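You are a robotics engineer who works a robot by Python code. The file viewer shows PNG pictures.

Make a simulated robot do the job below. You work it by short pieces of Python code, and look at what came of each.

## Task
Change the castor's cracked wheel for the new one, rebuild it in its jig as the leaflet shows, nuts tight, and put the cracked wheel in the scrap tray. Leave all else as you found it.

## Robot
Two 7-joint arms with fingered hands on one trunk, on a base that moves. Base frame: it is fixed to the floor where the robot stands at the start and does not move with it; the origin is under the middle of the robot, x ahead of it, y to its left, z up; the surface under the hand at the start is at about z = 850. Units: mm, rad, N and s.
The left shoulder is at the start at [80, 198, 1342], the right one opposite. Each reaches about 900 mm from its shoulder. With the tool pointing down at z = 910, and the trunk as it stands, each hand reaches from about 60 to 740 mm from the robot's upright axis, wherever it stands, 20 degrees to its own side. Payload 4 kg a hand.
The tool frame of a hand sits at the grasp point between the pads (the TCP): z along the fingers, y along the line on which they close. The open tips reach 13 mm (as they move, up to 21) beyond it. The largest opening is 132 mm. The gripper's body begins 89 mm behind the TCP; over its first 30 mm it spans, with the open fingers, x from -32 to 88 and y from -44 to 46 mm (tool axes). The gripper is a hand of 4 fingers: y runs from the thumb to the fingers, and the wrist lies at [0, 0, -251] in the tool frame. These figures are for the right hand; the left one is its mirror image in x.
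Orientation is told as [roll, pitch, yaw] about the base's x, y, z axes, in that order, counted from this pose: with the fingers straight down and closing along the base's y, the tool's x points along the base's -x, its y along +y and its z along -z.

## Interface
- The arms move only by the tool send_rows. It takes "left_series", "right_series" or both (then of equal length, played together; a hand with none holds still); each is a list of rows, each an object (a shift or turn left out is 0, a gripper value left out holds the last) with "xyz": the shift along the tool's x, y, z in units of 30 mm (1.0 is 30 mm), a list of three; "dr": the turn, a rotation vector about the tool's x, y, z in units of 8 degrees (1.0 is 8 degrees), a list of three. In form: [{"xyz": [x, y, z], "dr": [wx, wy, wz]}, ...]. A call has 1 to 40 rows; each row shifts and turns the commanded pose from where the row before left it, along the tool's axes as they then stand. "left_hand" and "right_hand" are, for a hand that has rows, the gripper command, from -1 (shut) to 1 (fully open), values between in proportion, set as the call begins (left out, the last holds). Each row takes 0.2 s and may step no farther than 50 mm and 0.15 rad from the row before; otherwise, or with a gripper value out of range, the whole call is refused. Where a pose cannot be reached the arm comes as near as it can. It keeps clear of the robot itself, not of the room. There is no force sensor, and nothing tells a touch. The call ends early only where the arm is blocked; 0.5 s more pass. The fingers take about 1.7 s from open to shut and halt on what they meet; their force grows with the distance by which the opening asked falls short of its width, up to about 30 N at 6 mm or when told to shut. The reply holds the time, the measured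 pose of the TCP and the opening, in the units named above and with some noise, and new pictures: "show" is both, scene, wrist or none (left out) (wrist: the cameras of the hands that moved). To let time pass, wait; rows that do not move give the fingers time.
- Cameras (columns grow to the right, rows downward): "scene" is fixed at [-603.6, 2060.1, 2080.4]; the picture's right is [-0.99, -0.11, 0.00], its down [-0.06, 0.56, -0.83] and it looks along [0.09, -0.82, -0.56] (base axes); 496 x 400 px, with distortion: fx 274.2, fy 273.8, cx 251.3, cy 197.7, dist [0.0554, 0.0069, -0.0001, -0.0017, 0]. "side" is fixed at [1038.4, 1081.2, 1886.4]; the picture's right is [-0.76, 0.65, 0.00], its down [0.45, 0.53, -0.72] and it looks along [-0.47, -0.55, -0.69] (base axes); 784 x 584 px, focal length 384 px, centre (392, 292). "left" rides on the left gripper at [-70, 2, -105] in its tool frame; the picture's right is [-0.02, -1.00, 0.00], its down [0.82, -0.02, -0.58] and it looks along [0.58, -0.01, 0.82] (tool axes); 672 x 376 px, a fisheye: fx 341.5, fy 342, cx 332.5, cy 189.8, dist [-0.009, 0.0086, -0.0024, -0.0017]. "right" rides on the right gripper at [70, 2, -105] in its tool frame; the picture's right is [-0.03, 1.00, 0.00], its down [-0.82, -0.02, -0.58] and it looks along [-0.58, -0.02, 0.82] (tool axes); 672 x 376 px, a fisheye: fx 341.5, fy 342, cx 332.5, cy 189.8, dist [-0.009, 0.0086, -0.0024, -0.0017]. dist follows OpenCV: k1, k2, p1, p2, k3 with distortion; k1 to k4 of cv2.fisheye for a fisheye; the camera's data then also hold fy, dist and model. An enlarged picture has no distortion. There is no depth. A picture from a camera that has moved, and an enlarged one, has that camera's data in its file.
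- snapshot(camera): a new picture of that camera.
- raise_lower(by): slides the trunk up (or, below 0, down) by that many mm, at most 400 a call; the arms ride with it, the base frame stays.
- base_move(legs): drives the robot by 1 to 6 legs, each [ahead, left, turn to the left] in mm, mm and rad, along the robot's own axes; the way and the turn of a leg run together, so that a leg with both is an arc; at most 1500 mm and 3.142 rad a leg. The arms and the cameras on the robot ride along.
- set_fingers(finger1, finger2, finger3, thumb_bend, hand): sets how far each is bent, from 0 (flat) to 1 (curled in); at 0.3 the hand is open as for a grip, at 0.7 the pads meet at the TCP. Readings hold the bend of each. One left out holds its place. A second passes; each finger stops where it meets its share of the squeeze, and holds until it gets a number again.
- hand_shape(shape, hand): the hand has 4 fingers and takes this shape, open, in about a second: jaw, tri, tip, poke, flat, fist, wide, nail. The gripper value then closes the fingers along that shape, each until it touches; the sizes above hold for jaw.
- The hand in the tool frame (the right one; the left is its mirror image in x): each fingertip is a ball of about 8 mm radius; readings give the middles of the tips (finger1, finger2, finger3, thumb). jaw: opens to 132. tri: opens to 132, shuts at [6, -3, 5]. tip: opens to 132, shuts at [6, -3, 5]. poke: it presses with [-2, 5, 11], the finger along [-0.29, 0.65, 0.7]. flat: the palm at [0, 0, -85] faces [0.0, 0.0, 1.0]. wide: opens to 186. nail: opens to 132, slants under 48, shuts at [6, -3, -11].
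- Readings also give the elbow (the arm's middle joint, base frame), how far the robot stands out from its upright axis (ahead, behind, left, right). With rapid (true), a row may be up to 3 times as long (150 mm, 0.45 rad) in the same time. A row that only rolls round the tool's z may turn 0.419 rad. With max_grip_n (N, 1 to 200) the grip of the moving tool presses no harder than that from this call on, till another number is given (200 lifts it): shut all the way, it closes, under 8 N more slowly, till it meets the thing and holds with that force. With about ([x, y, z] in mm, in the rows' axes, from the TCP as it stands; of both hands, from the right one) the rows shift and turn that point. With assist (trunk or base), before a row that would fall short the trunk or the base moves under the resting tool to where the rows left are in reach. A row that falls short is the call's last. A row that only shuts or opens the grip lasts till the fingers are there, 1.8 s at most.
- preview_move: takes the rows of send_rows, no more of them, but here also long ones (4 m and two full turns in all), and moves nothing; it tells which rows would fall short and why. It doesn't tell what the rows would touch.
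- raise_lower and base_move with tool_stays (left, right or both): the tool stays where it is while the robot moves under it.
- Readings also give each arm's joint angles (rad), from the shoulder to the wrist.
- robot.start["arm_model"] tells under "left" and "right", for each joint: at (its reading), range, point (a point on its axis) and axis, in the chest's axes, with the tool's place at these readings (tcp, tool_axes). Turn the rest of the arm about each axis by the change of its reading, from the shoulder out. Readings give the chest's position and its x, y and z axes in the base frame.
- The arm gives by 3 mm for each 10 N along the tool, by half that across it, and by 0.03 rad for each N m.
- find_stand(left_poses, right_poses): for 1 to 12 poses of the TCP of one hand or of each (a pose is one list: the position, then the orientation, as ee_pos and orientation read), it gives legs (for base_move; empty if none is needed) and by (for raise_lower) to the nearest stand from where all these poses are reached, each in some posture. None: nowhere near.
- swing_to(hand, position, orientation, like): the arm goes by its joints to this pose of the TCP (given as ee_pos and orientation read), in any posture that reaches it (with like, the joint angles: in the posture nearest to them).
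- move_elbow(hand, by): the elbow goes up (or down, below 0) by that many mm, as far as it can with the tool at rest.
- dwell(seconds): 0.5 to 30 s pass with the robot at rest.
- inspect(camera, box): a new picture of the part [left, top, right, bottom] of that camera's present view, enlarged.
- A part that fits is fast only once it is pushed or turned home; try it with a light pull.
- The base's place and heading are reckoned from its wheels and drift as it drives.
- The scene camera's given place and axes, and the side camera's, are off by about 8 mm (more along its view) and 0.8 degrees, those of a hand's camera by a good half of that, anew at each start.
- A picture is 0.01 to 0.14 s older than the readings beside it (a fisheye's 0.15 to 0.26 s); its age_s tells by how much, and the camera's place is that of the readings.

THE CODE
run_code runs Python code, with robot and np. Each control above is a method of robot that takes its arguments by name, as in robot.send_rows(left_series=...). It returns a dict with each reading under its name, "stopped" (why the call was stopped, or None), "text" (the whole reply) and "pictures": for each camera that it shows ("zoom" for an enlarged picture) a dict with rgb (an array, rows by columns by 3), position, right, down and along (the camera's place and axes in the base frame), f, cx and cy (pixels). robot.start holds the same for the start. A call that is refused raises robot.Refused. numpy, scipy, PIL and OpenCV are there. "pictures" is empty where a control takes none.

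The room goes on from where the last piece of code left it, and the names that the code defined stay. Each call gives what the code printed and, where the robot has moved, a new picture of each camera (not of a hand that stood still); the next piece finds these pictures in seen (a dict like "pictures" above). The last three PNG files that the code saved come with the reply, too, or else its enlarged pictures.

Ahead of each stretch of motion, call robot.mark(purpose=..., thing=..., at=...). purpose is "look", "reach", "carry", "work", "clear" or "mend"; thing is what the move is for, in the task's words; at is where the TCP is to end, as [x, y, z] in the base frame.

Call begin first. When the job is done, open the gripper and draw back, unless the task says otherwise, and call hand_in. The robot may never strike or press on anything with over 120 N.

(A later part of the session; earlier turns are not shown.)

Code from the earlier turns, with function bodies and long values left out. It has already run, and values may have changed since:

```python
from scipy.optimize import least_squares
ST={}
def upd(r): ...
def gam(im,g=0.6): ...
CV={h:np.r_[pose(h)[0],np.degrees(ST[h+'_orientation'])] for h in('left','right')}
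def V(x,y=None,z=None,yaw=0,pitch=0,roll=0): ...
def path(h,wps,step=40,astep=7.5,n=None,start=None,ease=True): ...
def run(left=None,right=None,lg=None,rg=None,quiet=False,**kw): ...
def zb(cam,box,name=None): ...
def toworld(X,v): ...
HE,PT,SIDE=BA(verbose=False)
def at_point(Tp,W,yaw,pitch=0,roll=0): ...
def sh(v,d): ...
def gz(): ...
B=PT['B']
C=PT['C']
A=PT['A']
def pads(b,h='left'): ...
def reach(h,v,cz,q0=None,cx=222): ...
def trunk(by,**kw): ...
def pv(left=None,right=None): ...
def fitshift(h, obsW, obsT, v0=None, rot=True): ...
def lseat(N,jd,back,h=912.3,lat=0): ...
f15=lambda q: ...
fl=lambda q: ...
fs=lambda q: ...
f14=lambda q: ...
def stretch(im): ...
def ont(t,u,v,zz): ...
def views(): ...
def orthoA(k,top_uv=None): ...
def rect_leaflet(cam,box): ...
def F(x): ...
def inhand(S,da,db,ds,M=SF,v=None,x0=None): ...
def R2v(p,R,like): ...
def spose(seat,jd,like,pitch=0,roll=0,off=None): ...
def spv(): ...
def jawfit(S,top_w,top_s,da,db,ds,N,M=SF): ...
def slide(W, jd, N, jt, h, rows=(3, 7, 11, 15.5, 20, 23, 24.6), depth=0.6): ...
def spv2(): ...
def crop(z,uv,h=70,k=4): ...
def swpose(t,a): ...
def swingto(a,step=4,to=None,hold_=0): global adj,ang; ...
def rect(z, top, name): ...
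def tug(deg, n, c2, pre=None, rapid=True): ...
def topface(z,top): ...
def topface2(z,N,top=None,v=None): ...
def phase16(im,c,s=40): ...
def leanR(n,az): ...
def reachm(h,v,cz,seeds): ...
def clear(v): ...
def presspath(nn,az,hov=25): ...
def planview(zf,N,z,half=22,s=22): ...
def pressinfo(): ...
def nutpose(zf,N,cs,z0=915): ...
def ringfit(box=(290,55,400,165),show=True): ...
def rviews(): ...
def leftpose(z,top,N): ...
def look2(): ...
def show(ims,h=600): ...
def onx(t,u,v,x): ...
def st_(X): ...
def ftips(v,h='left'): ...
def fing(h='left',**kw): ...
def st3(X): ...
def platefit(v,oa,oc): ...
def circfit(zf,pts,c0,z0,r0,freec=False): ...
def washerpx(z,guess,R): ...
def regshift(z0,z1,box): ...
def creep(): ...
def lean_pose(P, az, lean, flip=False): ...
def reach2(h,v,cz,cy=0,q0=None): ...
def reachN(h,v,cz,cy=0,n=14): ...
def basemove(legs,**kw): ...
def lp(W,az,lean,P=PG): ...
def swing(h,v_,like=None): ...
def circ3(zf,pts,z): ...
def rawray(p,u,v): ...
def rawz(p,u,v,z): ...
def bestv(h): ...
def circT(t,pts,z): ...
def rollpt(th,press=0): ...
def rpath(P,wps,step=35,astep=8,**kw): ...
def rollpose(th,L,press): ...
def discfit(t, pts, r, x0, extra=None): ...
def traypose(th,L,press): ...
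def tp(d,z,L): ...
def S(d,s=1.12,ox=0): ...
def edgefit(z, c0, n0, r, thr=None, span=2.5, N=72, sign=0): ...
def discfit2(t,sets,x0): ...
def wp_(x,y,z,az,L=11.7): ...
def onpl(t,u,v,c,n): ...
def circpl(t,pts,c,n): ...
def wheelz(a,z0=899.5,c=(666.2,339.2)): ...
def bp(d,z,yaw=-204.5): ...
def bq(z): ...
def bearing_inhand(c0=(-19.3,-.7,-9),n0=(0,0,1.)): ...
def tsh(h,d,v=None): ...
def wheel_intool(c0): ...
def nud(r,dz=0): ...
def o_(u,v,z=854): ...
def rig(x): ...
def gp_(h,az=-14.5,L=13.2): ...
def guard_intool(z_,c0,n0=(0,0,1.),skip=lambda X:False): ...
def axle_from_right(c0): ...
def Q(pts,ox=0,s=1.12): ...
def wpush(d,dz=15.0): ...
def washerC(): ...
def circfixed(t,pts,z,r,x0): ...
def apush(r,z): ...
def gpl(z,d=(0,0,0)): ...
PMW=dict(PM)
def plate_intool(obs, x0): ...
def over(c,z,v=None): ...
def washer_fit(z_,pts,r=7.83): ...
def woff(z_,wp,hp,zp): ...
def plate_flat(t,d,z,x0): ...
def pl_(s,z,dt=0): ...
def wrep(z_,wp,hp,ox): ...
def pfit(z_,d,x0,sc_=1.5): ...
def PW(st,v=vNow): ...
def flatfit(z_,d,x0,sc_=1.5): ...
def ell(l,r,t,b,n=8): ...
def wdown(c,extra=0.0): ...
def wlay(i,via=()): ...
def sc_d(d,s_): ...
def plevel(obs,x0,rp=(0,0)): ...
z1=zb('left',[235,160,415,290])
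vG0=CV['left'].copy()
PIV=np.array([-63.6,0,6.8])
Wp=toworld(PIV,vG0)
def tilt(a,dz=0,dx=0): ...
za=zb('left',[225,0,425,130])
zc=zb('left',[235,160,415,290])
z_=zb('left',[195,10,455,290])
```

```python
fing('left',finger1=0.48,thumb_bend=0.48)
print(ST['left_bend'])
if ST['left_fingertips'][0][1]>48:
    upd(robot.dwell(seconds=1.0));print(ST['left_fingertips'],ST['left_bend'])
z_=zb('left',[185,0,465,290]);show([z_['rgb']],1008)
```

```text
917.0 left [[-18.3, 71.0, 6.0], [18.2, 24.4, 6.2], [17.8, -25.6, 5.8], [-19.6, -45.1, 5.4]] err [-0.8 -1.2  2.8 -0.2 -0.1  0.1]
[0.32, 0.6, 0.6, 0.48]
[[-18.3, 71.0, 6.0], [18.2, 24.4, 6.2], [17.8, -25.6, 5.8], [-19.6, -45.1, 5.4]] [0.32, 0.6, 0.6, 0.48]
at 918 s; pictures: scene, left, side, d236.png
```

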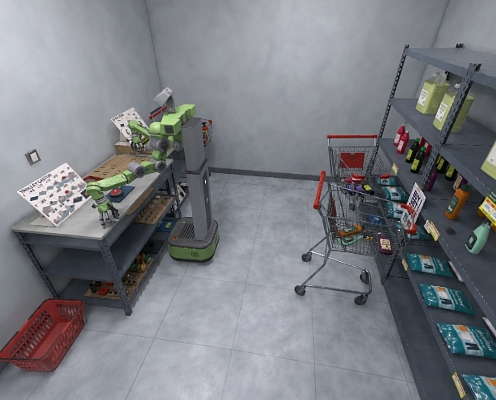

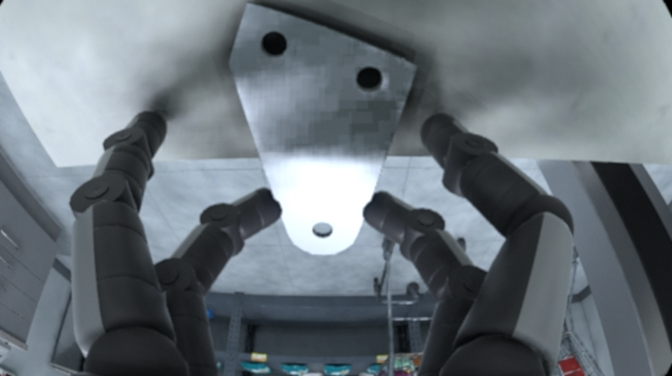

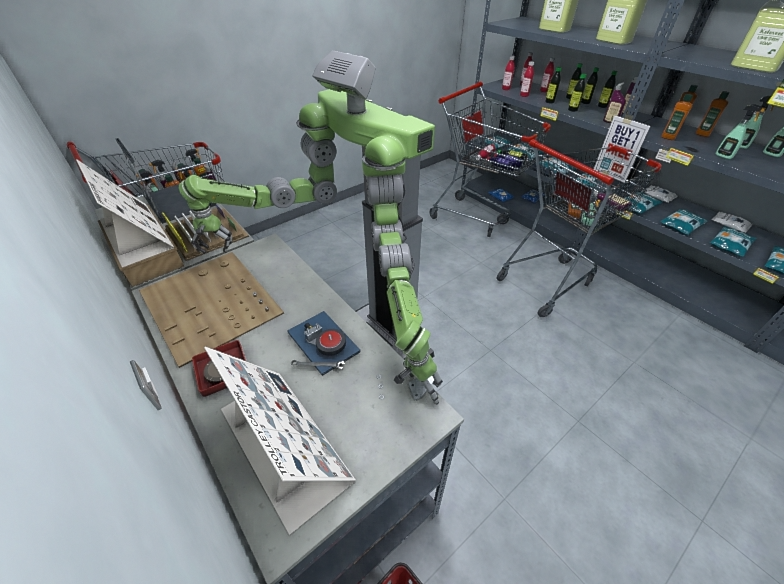

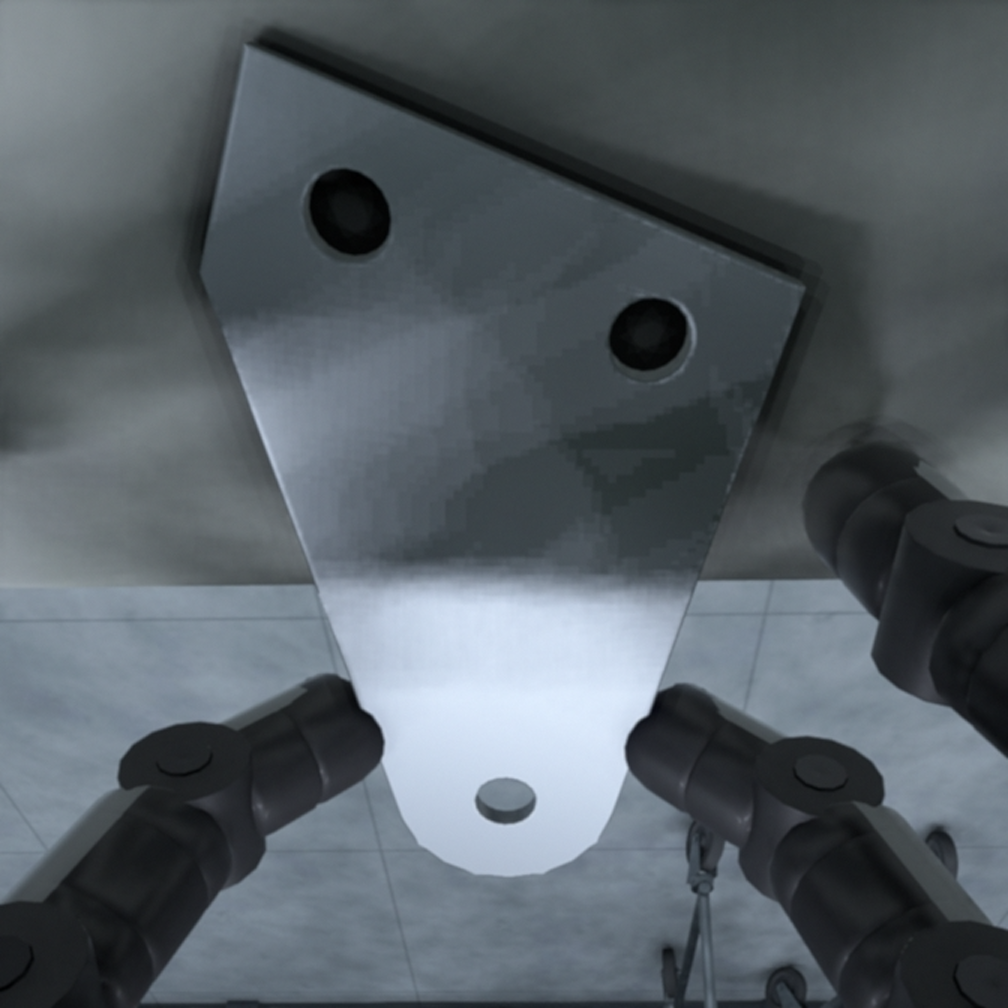

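```python
fing('left',finger1=0.48)
print(ST['left_bend'])
z_=zb('left',[185,0,465,290]);show([z_['rgb']],1008)
```

```text
918.8 left [[-17.8, 63.6, 7.1], [17.6, 24.0, 5.4], [18.6, -24.1, 5.9], [-19.6, -45.1, 5.4]] err [-0.8 -1.2  2.8 -0.2 -0.1  0.1]
[0.37, 0.6, 0.6, 0.48]
at 919 s; pictures: scene, left, side, d237.png
```

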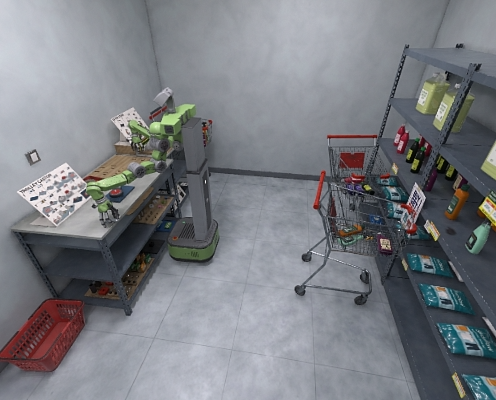

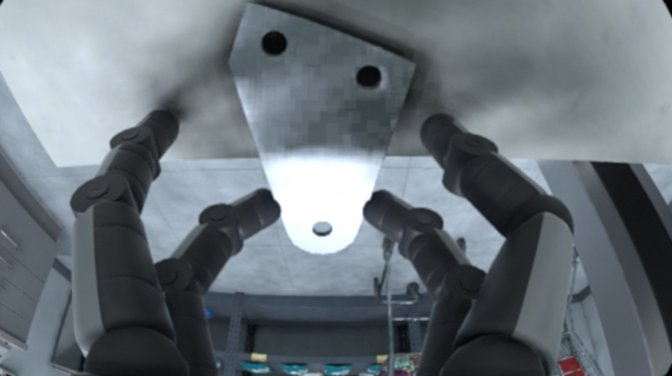

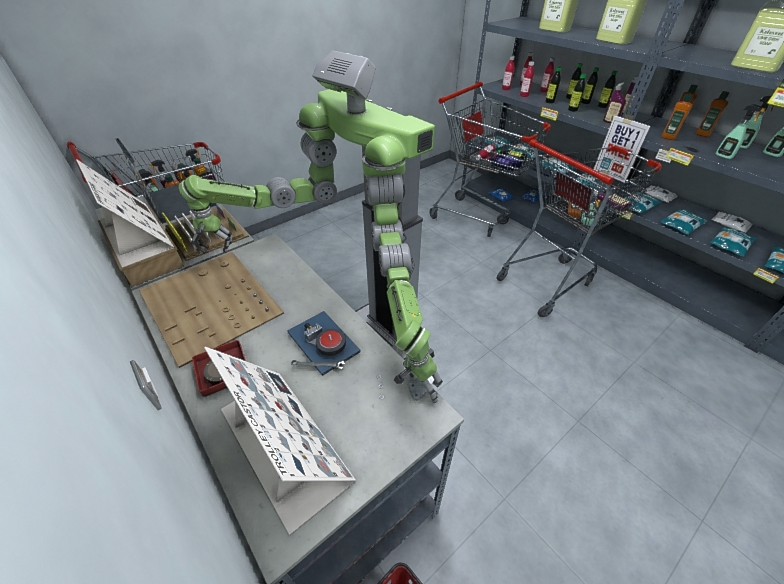

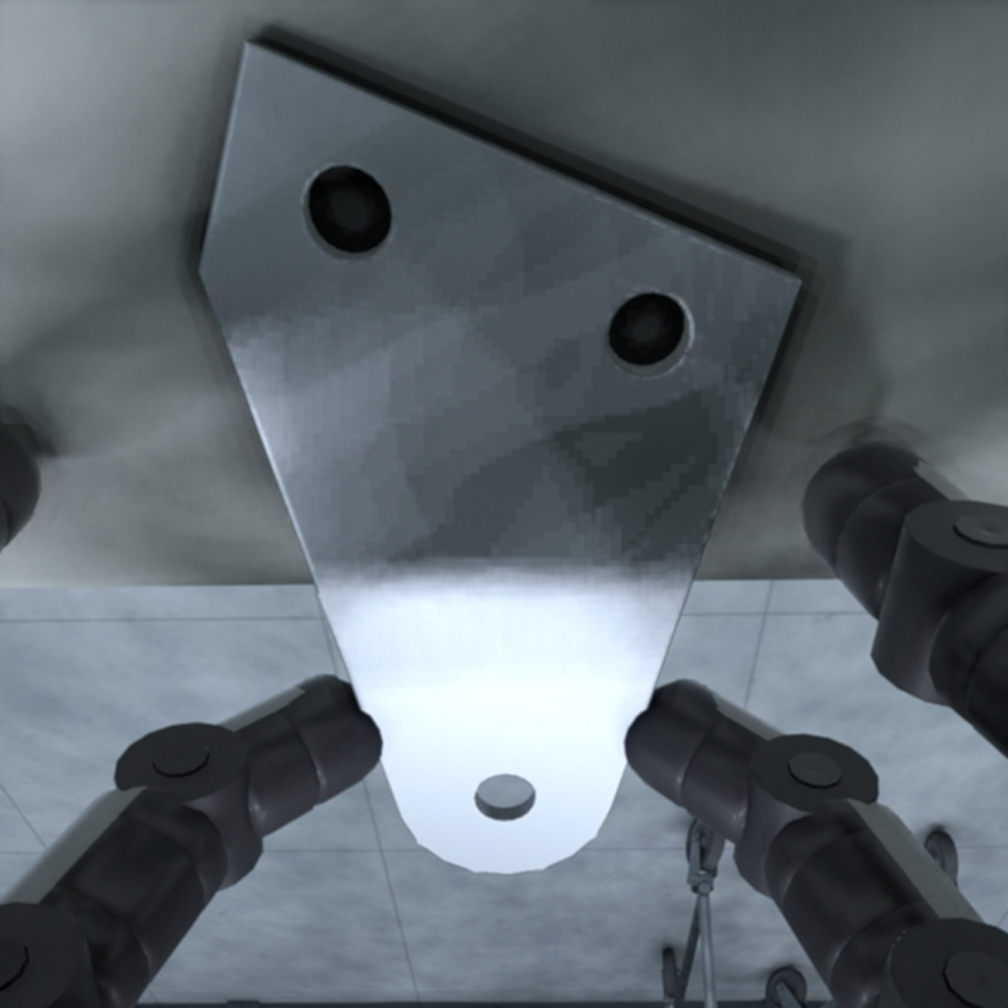

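```python
run(left=[tilt(a) for a in (15,16.3,17,17)])
print(ST['left_fingertips'])
fing('left',finger1=0.48)
print(ST['left_bend'])
z_=zb('left',[185,0,465,290]);show([z_['rgb']],1008)
```

```text
920.1 l cmd [530.6 645.8 872.9   0.   17.   -4.9] err [ 1.15 -1.46  2.01 -0.23  0.07  0.14] camerr [-0.44  0.12  1.34 -0.24 -0.08  0.08] w 90.5 q [0.984, 0.363, 1.087, 0.213, 0.557, -2.267, 1.285] chestz 1266.2
[[-17.4, 62.1, 6.9], [17.6, 24.0, 5.4], [18.6, -24.1, 5.9], [-19.6, -45.1, 5.4]]
  921.0 left [[-17.9, 51.9, 6.8], [17.8, 25.2, 5.4], [17.8, -23.7, 6.1], [-19.6, -45.1, 5.4]] err [ 1.1 -1.5  2.  -0.2  0.1  0.1]
[0.43, 0.59, 0.6, 0.48]
at 921 s; pictures: scene, left, side, d238.png
```

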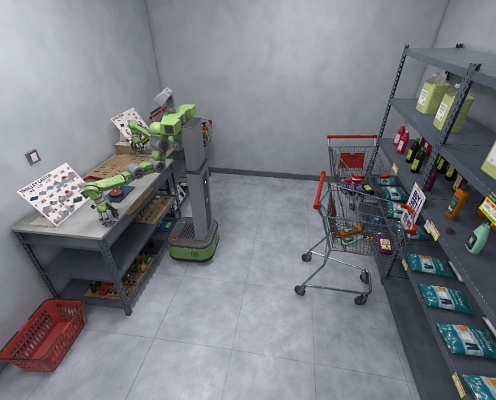

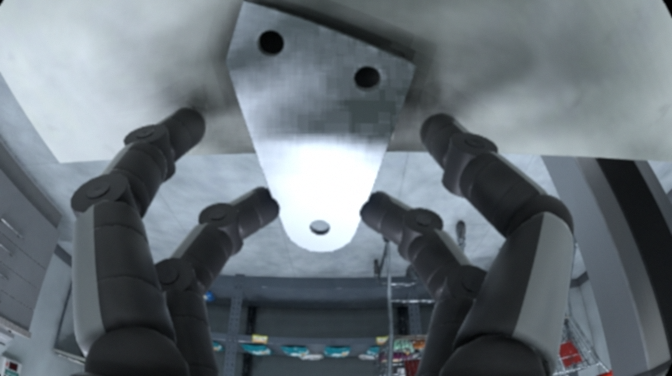

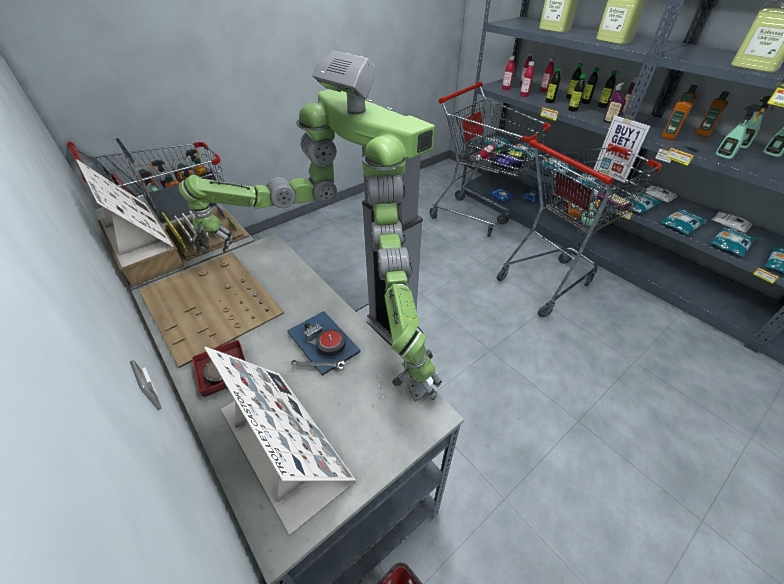

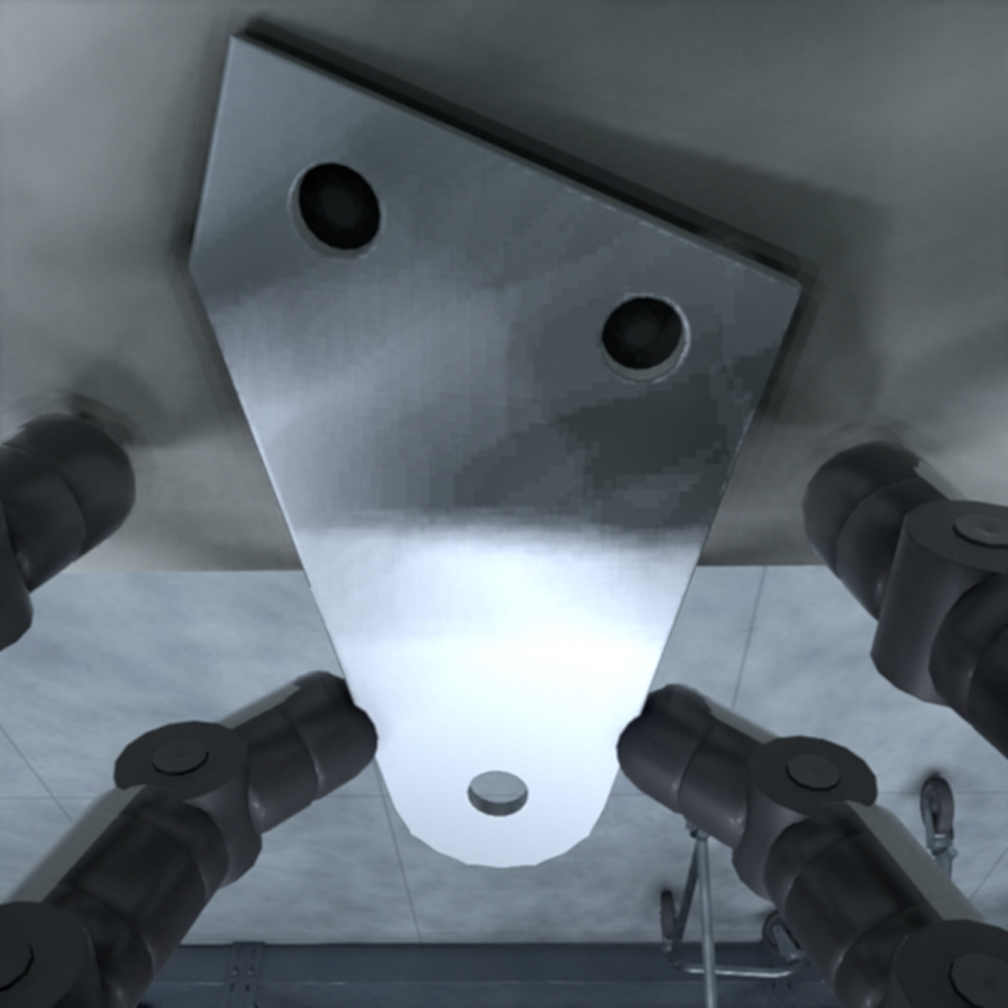

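```python
PMW['hB']=np.array([67.97,-15.2,0]);PMW['hC']=np.array([79.73,16.85,0]);PMW['p1']=np.array([73.85,-31.0,0]);PMW['p2']=np.array([94.25,25.05,0]);PMW['p3']=np.array([73.43,32.57,0]);PMW['t0']=np.array([-15.82,-0.68,0])
xP,RP=pfit(z_,{'hA':(498,793),'t0':(499,866),'hB':(645,337),'hC':(335,210),'p1':(801,287),'p2':(231,36),'p3':(189,267)},[30,0,4,0,0,180])
for i in range(4): print(i,(RP.T@(np.array(ST['left_fingertips'][i])-xP[:3])).round(1))
```

```text
plate in tool [ 28.58   0.67   5.25  -0.49   2.   180.21] res 0.16
0 [46.2 51.4 -2.7]
1 [10.7 24.6 -0.3]
2 [ 10.8 -24.3  -1.4]
3 [ 48.3 -45.6  -2.2]
at 921 s; pictures: none, as the robot has not moved
```

```python
fing('left',finger1=0.50,thumb_bend=0.495)
if ST['left_fingertips'][0][1]>43: fing('left',finger1=0.50)
fing('left',finger1=0.535,thumb_bend=0.535)
print(ST['left_bend'])
z_=zb('left',[185,0,465,290]);show([z_['rgb']],1008)
```

```text
921.9 left [[-17.7, 42.1, 6.3], [18.5, 23.6, 4.6], [18.2, -24.9, 6.2], [-18.5, -42.6, 5.0]] err [ 1.  -1.5  2.  -0.2  0.1  0.1]
  922.8 left [[-18.3, 36.1, 5.5], [18.0, 26.2, 6.4], [18.2, -22.1, 4.8], [-18.8, -35.4, 5.7]] err [ 1.  -1.6  2.  -0.2  0.1  0.1]
[0.53, 0.59, 0.61, 0.53]
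at 923 s; pictures: scene, left, side, d239.png
```

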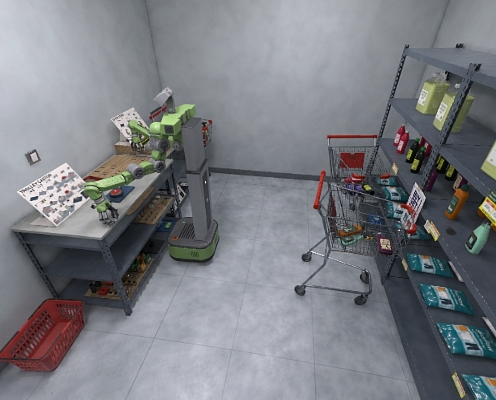

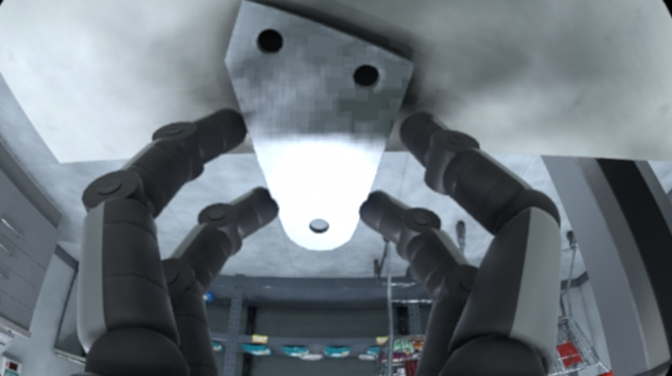

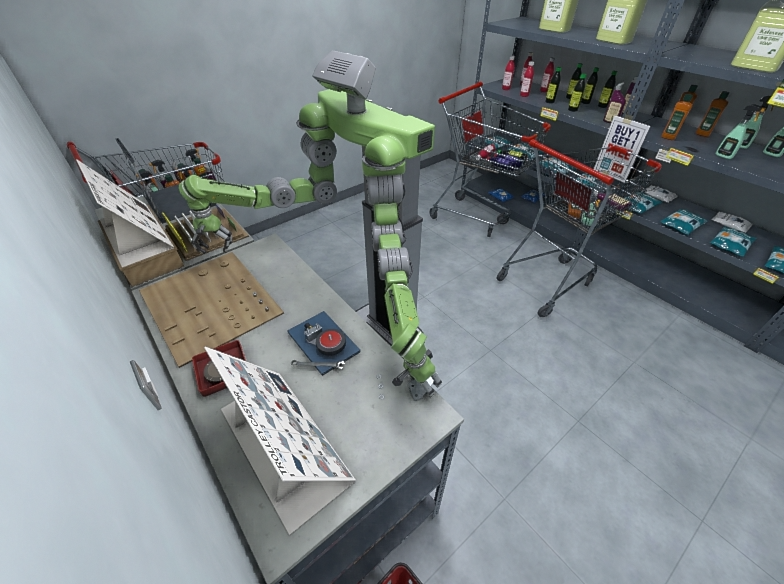

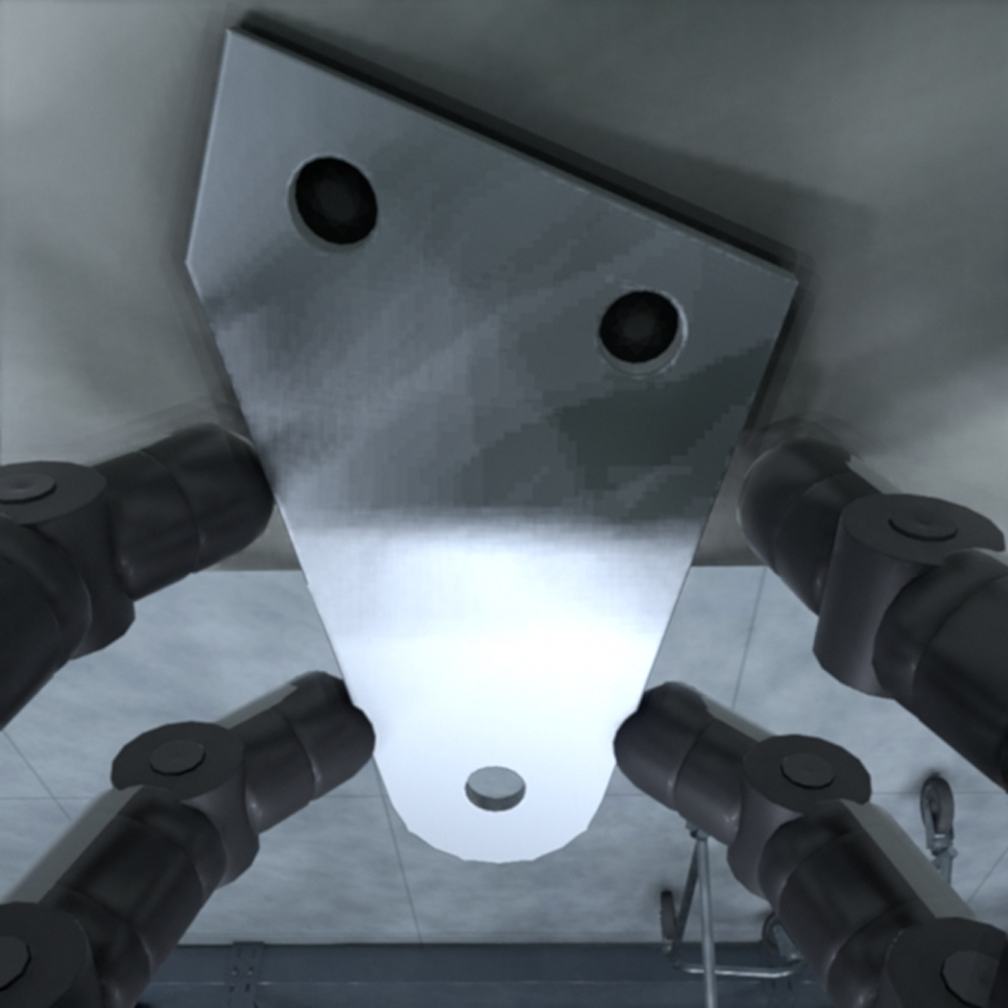

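```python
fing('left',finger1=0.558,thumb_bend=0.572)
print(ST['left_bend'])
z_=zb('left',[185,0,465,290]);show([z_['rgb']],1008)
```

```text
924.1 left [[-18.7, 34.8, 4.5], [17.6, 25.1, 6.7], [18.0, -23.3, 6.2], [-18.8, -31.3, 6.1]] err [ 1.1 -1.7  2.4 -0.2  0.1  0.1]
[0.54, 0.59, 0.6, 0.57]
at 924 s; pictures: scene, left, side, d240.png
```

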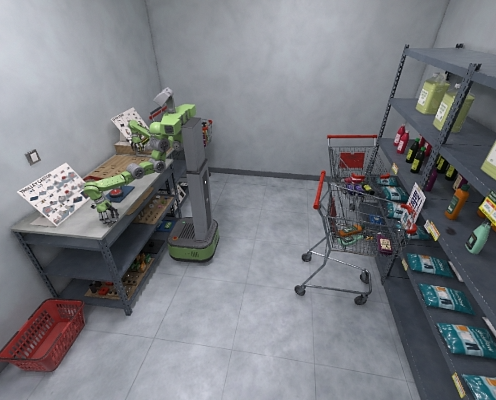

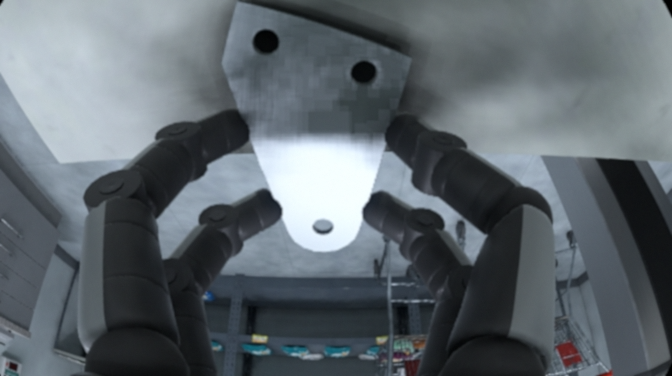

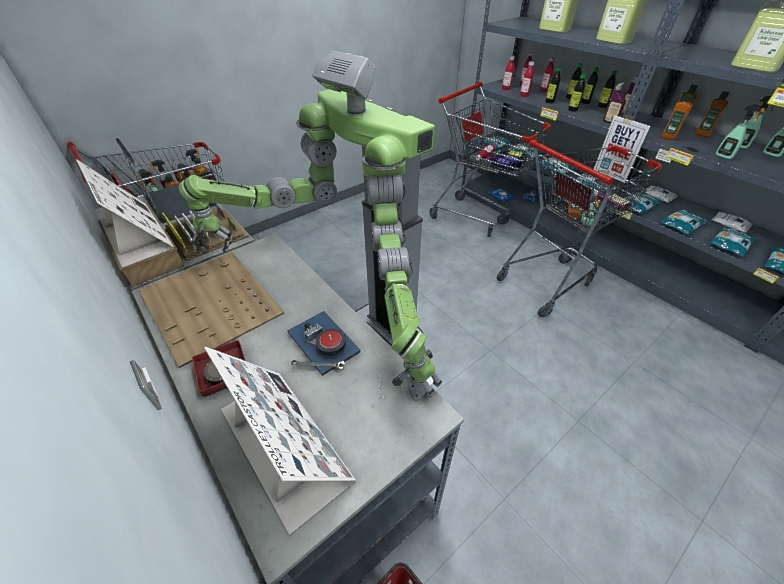

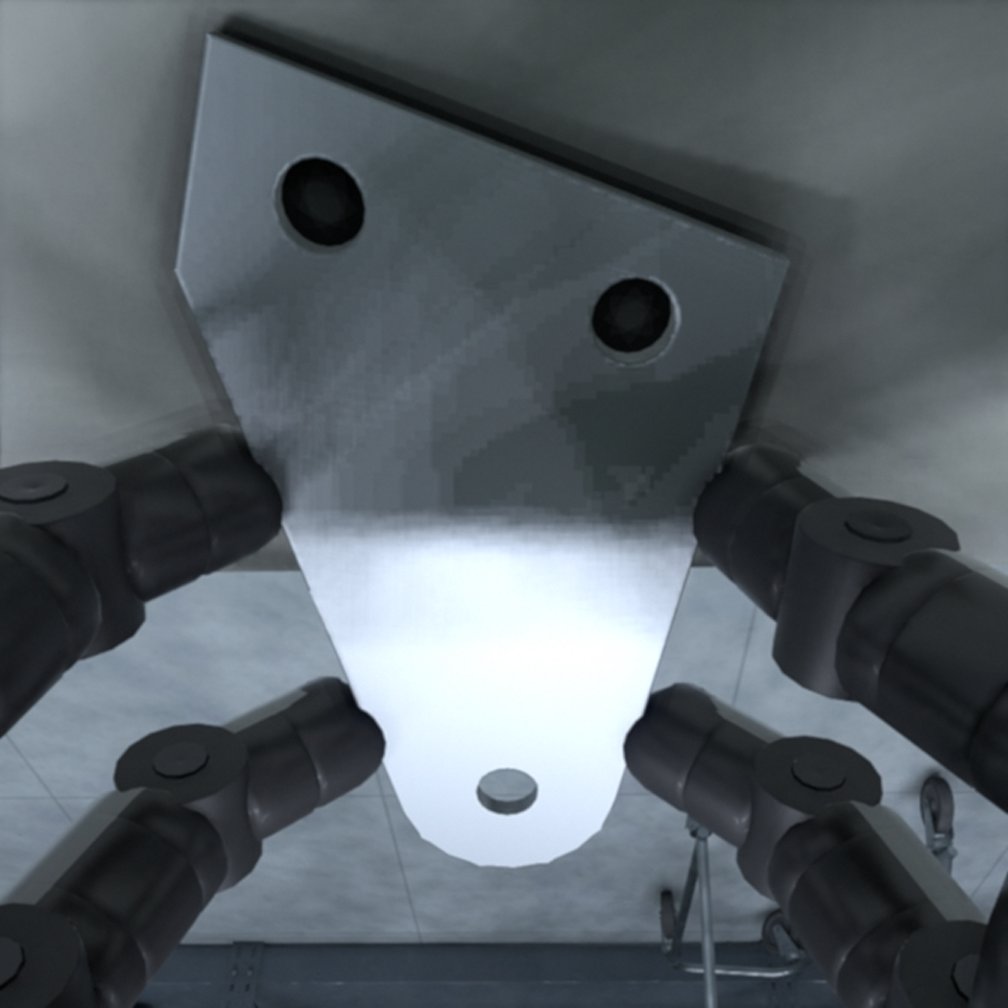

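```python
robot.mark(purpose='carry',thing='upper plate',at=[680,295,935])
v0_=CV['left'].copy();v1=V(575,615,874,-12)
run(left=path('left',[V(535,645,875,-4.9,14),V(555,635,875,-7,6),v1],step=12,astep=3.5)+[v1,v1])
print(ST['left_fingertips'])
z_=zb('left',[185,0,465,290]);show([z_['rgb']],1008)
```

```text
926.2 l cmd [575. 615. 874.   0.   0. -12.] err [ 0.   -1.    2.7  -0.11  0.06  0.08] camerr [ 1.69 -0.49  3.41 -0.13 -0.08  0.11] w 49.3 q [1.002, 0.136, 1.286, 0.328, 0.764, -2.178, 1.127] chestz 1266.2
[[-18.3, 33.9, 5.3], [17.8, 24.7, 7.1], [18.0, -23.3, 6.2], [-18.5, -30.4, 6.2]]
at 926 s; pictures: scene, left, side, d241.png
```

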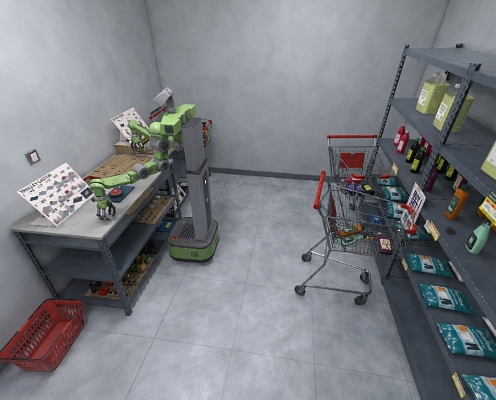

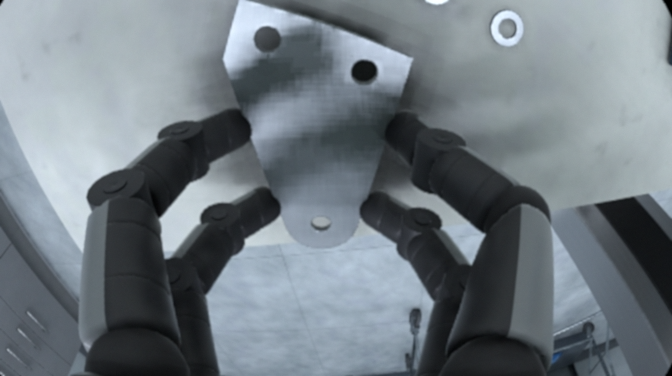

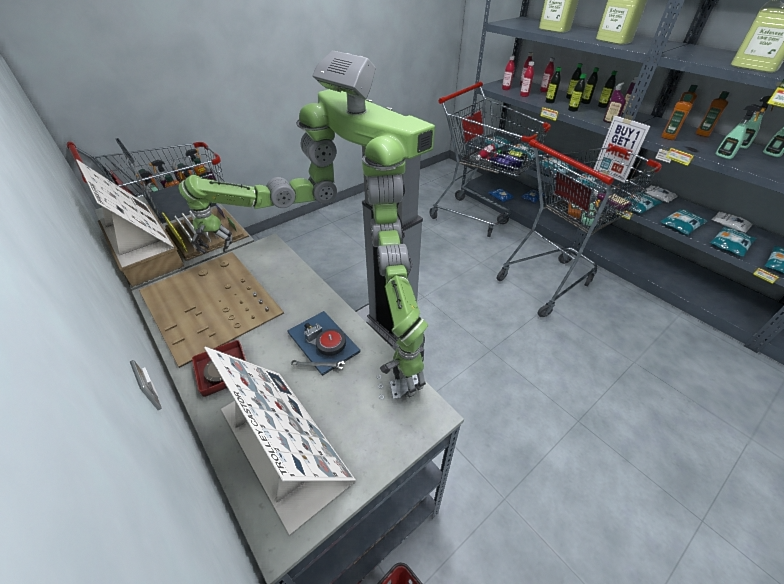

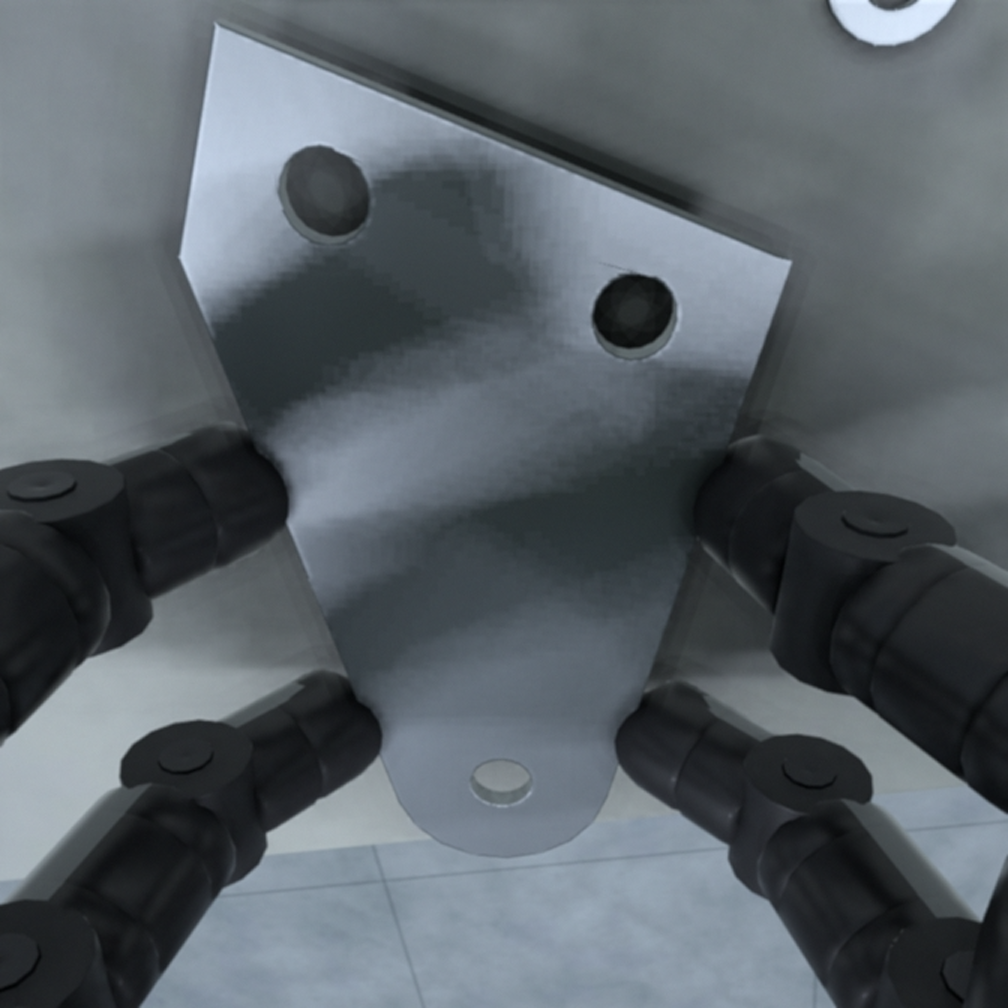

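```python
xP,RP=pfit(z_,{'hA':(501,782),'t0':(504,856),'hB':(635,316),'hC':(325,195),'p1':(792,261),'p2':(215,22),'p3':(180,258)},[28,0,4,0,0,180])
for i in range(4): print(i,(RP.T@(np.array(ST['left_fingertips'][i])-xP[:3])).round(1))
print({k_:v for k_,v in PT.items()})
print(A,B,C)
BOLT={'hA':np.array([666.5,339.5,920.1]),'hB':np.array([672.9,270.5,920.4]),'hC':np.array([706.7,269.1,920.4])}
def plate_pose(xP,RP,h,bolts=None,dz=0):
    # tool pose that puts the plate level, its top h above the bolt tops, holes over the bolts
    bolts=BOLT if bolts is None else bolts
    def f(v): return np.concatenate([toworld(xP[:3]+RP@PMW[k_],v)-np.r_[b[:2],920.4+h] for k_,b in bolts.items()])
    s=least_squares(f,[678,310,935,0,0,-72]);print(s.x.round(2),np.abs(s.fun).max().round(2));return s.x
vPl=plate_pose(xP,RP,14)
```

```text
plate in tool [ 27.11   0.24   6.06   0.32   1.68 179.04] res 0.14
0 [46.  32.9 -0.8]
1 [ 9.7 24.3 -1.5]
2 [  8.7 -23.7  -0.3]
3 [ 45.1 -31.4  -1.3]
{'A': array([666.477, 339.467, 920.079]), 'B': array([672.867, 270.476, 920.436]), 'C': array([706.72 , 269.134, 920.377]), 'E': array([ 951.853, -111.478,  870.893]), 'G': array([ 913.89 , -111.681,  871.064]), 'br1': array([865.743,  39.218, 863.506]), 'br2': array([864.784, -10.89 , 863.197]), 'br3': array([863.677, -61.099, 862.865]), 'j1': array([596.125, 186.682, 865.856]), 'j2': array([604.404, 416.946, 866.393]), 'j3': array([752.885, 413.547, 865.842]), 'p1': array([750.837,  41.503, 869.332]), 'p2': array([749.744,  -8.239, 869.096]), 'p3': array([748.407, -58.284, 868.893]), 'p4': array([ 746.593, -112.948,  869.646]), 'p5': array([805.783,  40.401, 868.875]), 'p6': array([804.952,  -9.527, 868.648]), 'p7': array([803.862, -59.5  , 868.502]), 'pl1': array([659.612, 259.971, 906.518]), 'pl2': array([718.925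, 257.861, 906.327]), 'pl3': array([719.769, 279.572, 906.233]), 'ring': array([ 864.482, -111.517,  872.567]), 't13': array([ 984.201, -112.082,  870.939]), 'tipA': array([1027.79 , -114.433,  870.691]), 'tipB': array([1023.898,  -99.308,  871.279])}
[666.477 339.467 920.079] [672.867 270.476 920.436] [706.72  269.134 920.377]
[674.15 313.57 939.67  -0.35   1.68 -73.13] 0.23
at 926 s; pictures: none, as the robot has not moved
```

```python
v2=sh(vPl,[-0.5,1.0,-4.0])
robot.mark(purpose='carry',thing='upper plate onto the three bolts',at=list(v2[:3].round(1)))
run(left=path('left',[V(610,530,915,-30,0.5),V(655,400,943,-62,1.3),v2],step=40,astep=7.5)+[v2,v2])
print(ST['left_fingertips'])
z_=zb('left',[185,0,465,290]);show([z_['rgb']],1008)
```

```text
929.4 l cmd [673.7 314.6 935.7  -0.3   1.7 -73.1] err [ 0.85  0.53  1.83 -0.11 -0.13  0.25] camerr [ 2.42  0.85  0.76 -0.08 -0.15  0.3 ] w 48.9 q [0.307, -0.433, 1.684, 0.749, 1.101, -2.681, 1.117] chestz 1267.2
[[-18.3, 33.9, 5.3], [17.8, 24.7, 7.1], [17.8, -22.9, 5.5], [-18.5, -30.4, 6.2]]
at 929 s; pictures: scene, left, side, d242.png
```

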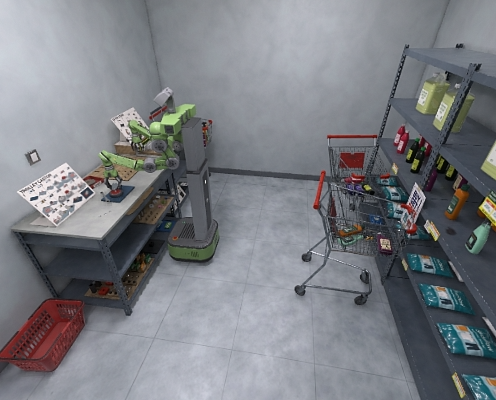

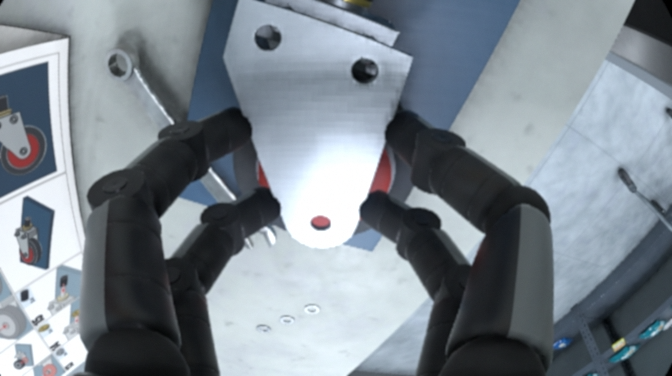

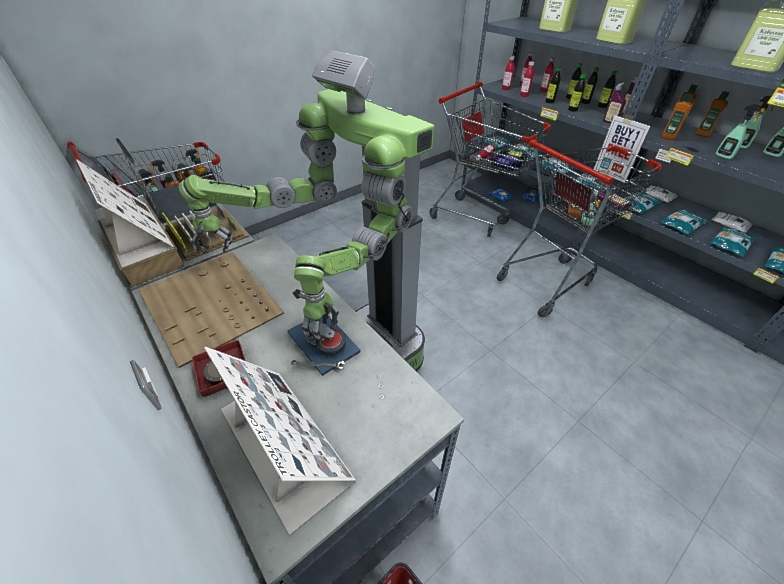

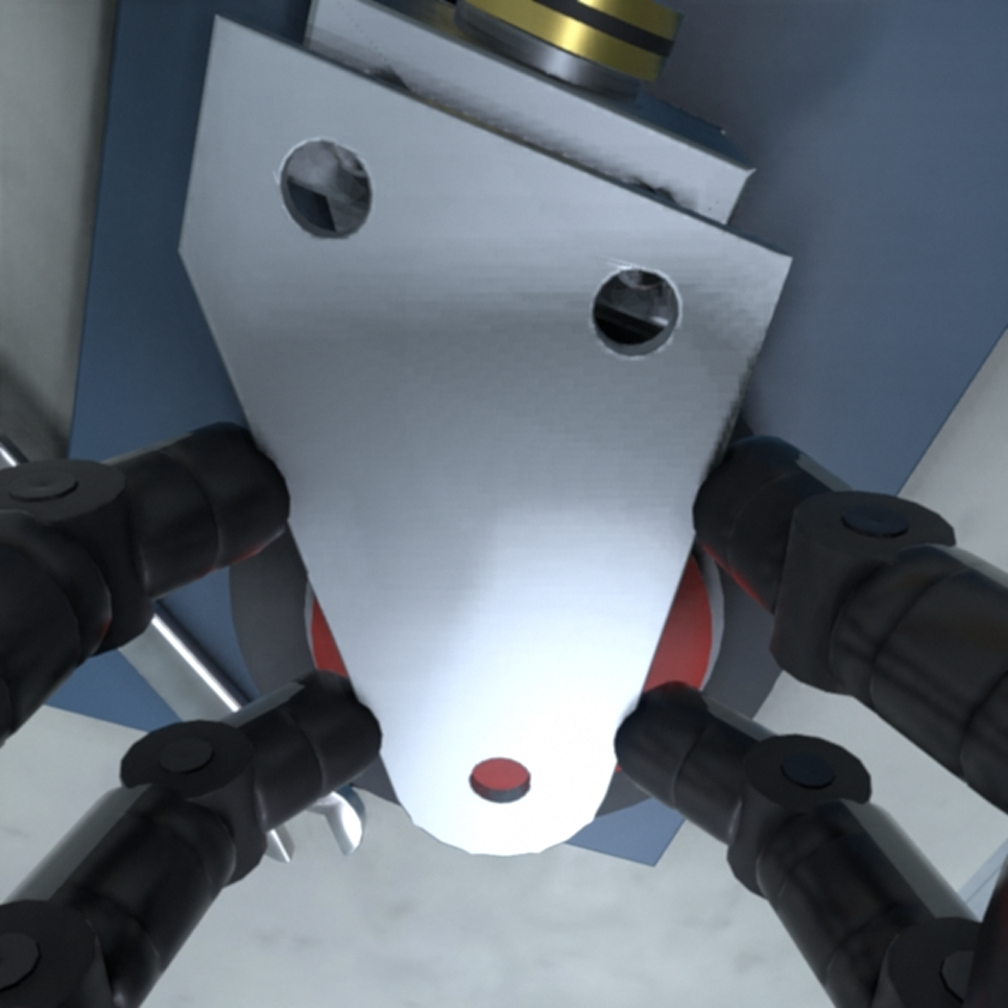

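```python
zB=zb('left',[340,46,390,96]);zC=zb('left',[243,13,293,63]);zj2=zb('left',[355,228,395,268]);zj3=zb('left',[145,178,195,228])
show([gam(zC['rgb'],0.6),gam(zB['rgb'],0.6)],900);show([gam(zj3['rgb'],0.8),gam(zj2['rgb'],0.8)],672)
xP,RP=pfit(z_,{'hA':(500,780),'t0':(503,854),'hB':(636,312),'hC':(326,189),'p1':(792,258),'p2':(217,15),'p3':(179,251)},[28,0,4,0,0,180])
for i in range(4): print(i,(RP.T@(np.array(ST['left_fingertips'][i])-xP[:3])).round(1))
```

```text
plate in tool [ 26.67   0.41   6.06   0.22   1.54 179.22] res 0.14
0 [45.4 32.9 -0.6]
1 [ 9.2 24.2 -1.4]
2 [  8.6 -23.4   0.4]
3 [ 44.7 -31.4  -1.2]
at 929 s; pictures: d243.png, d244.png
```

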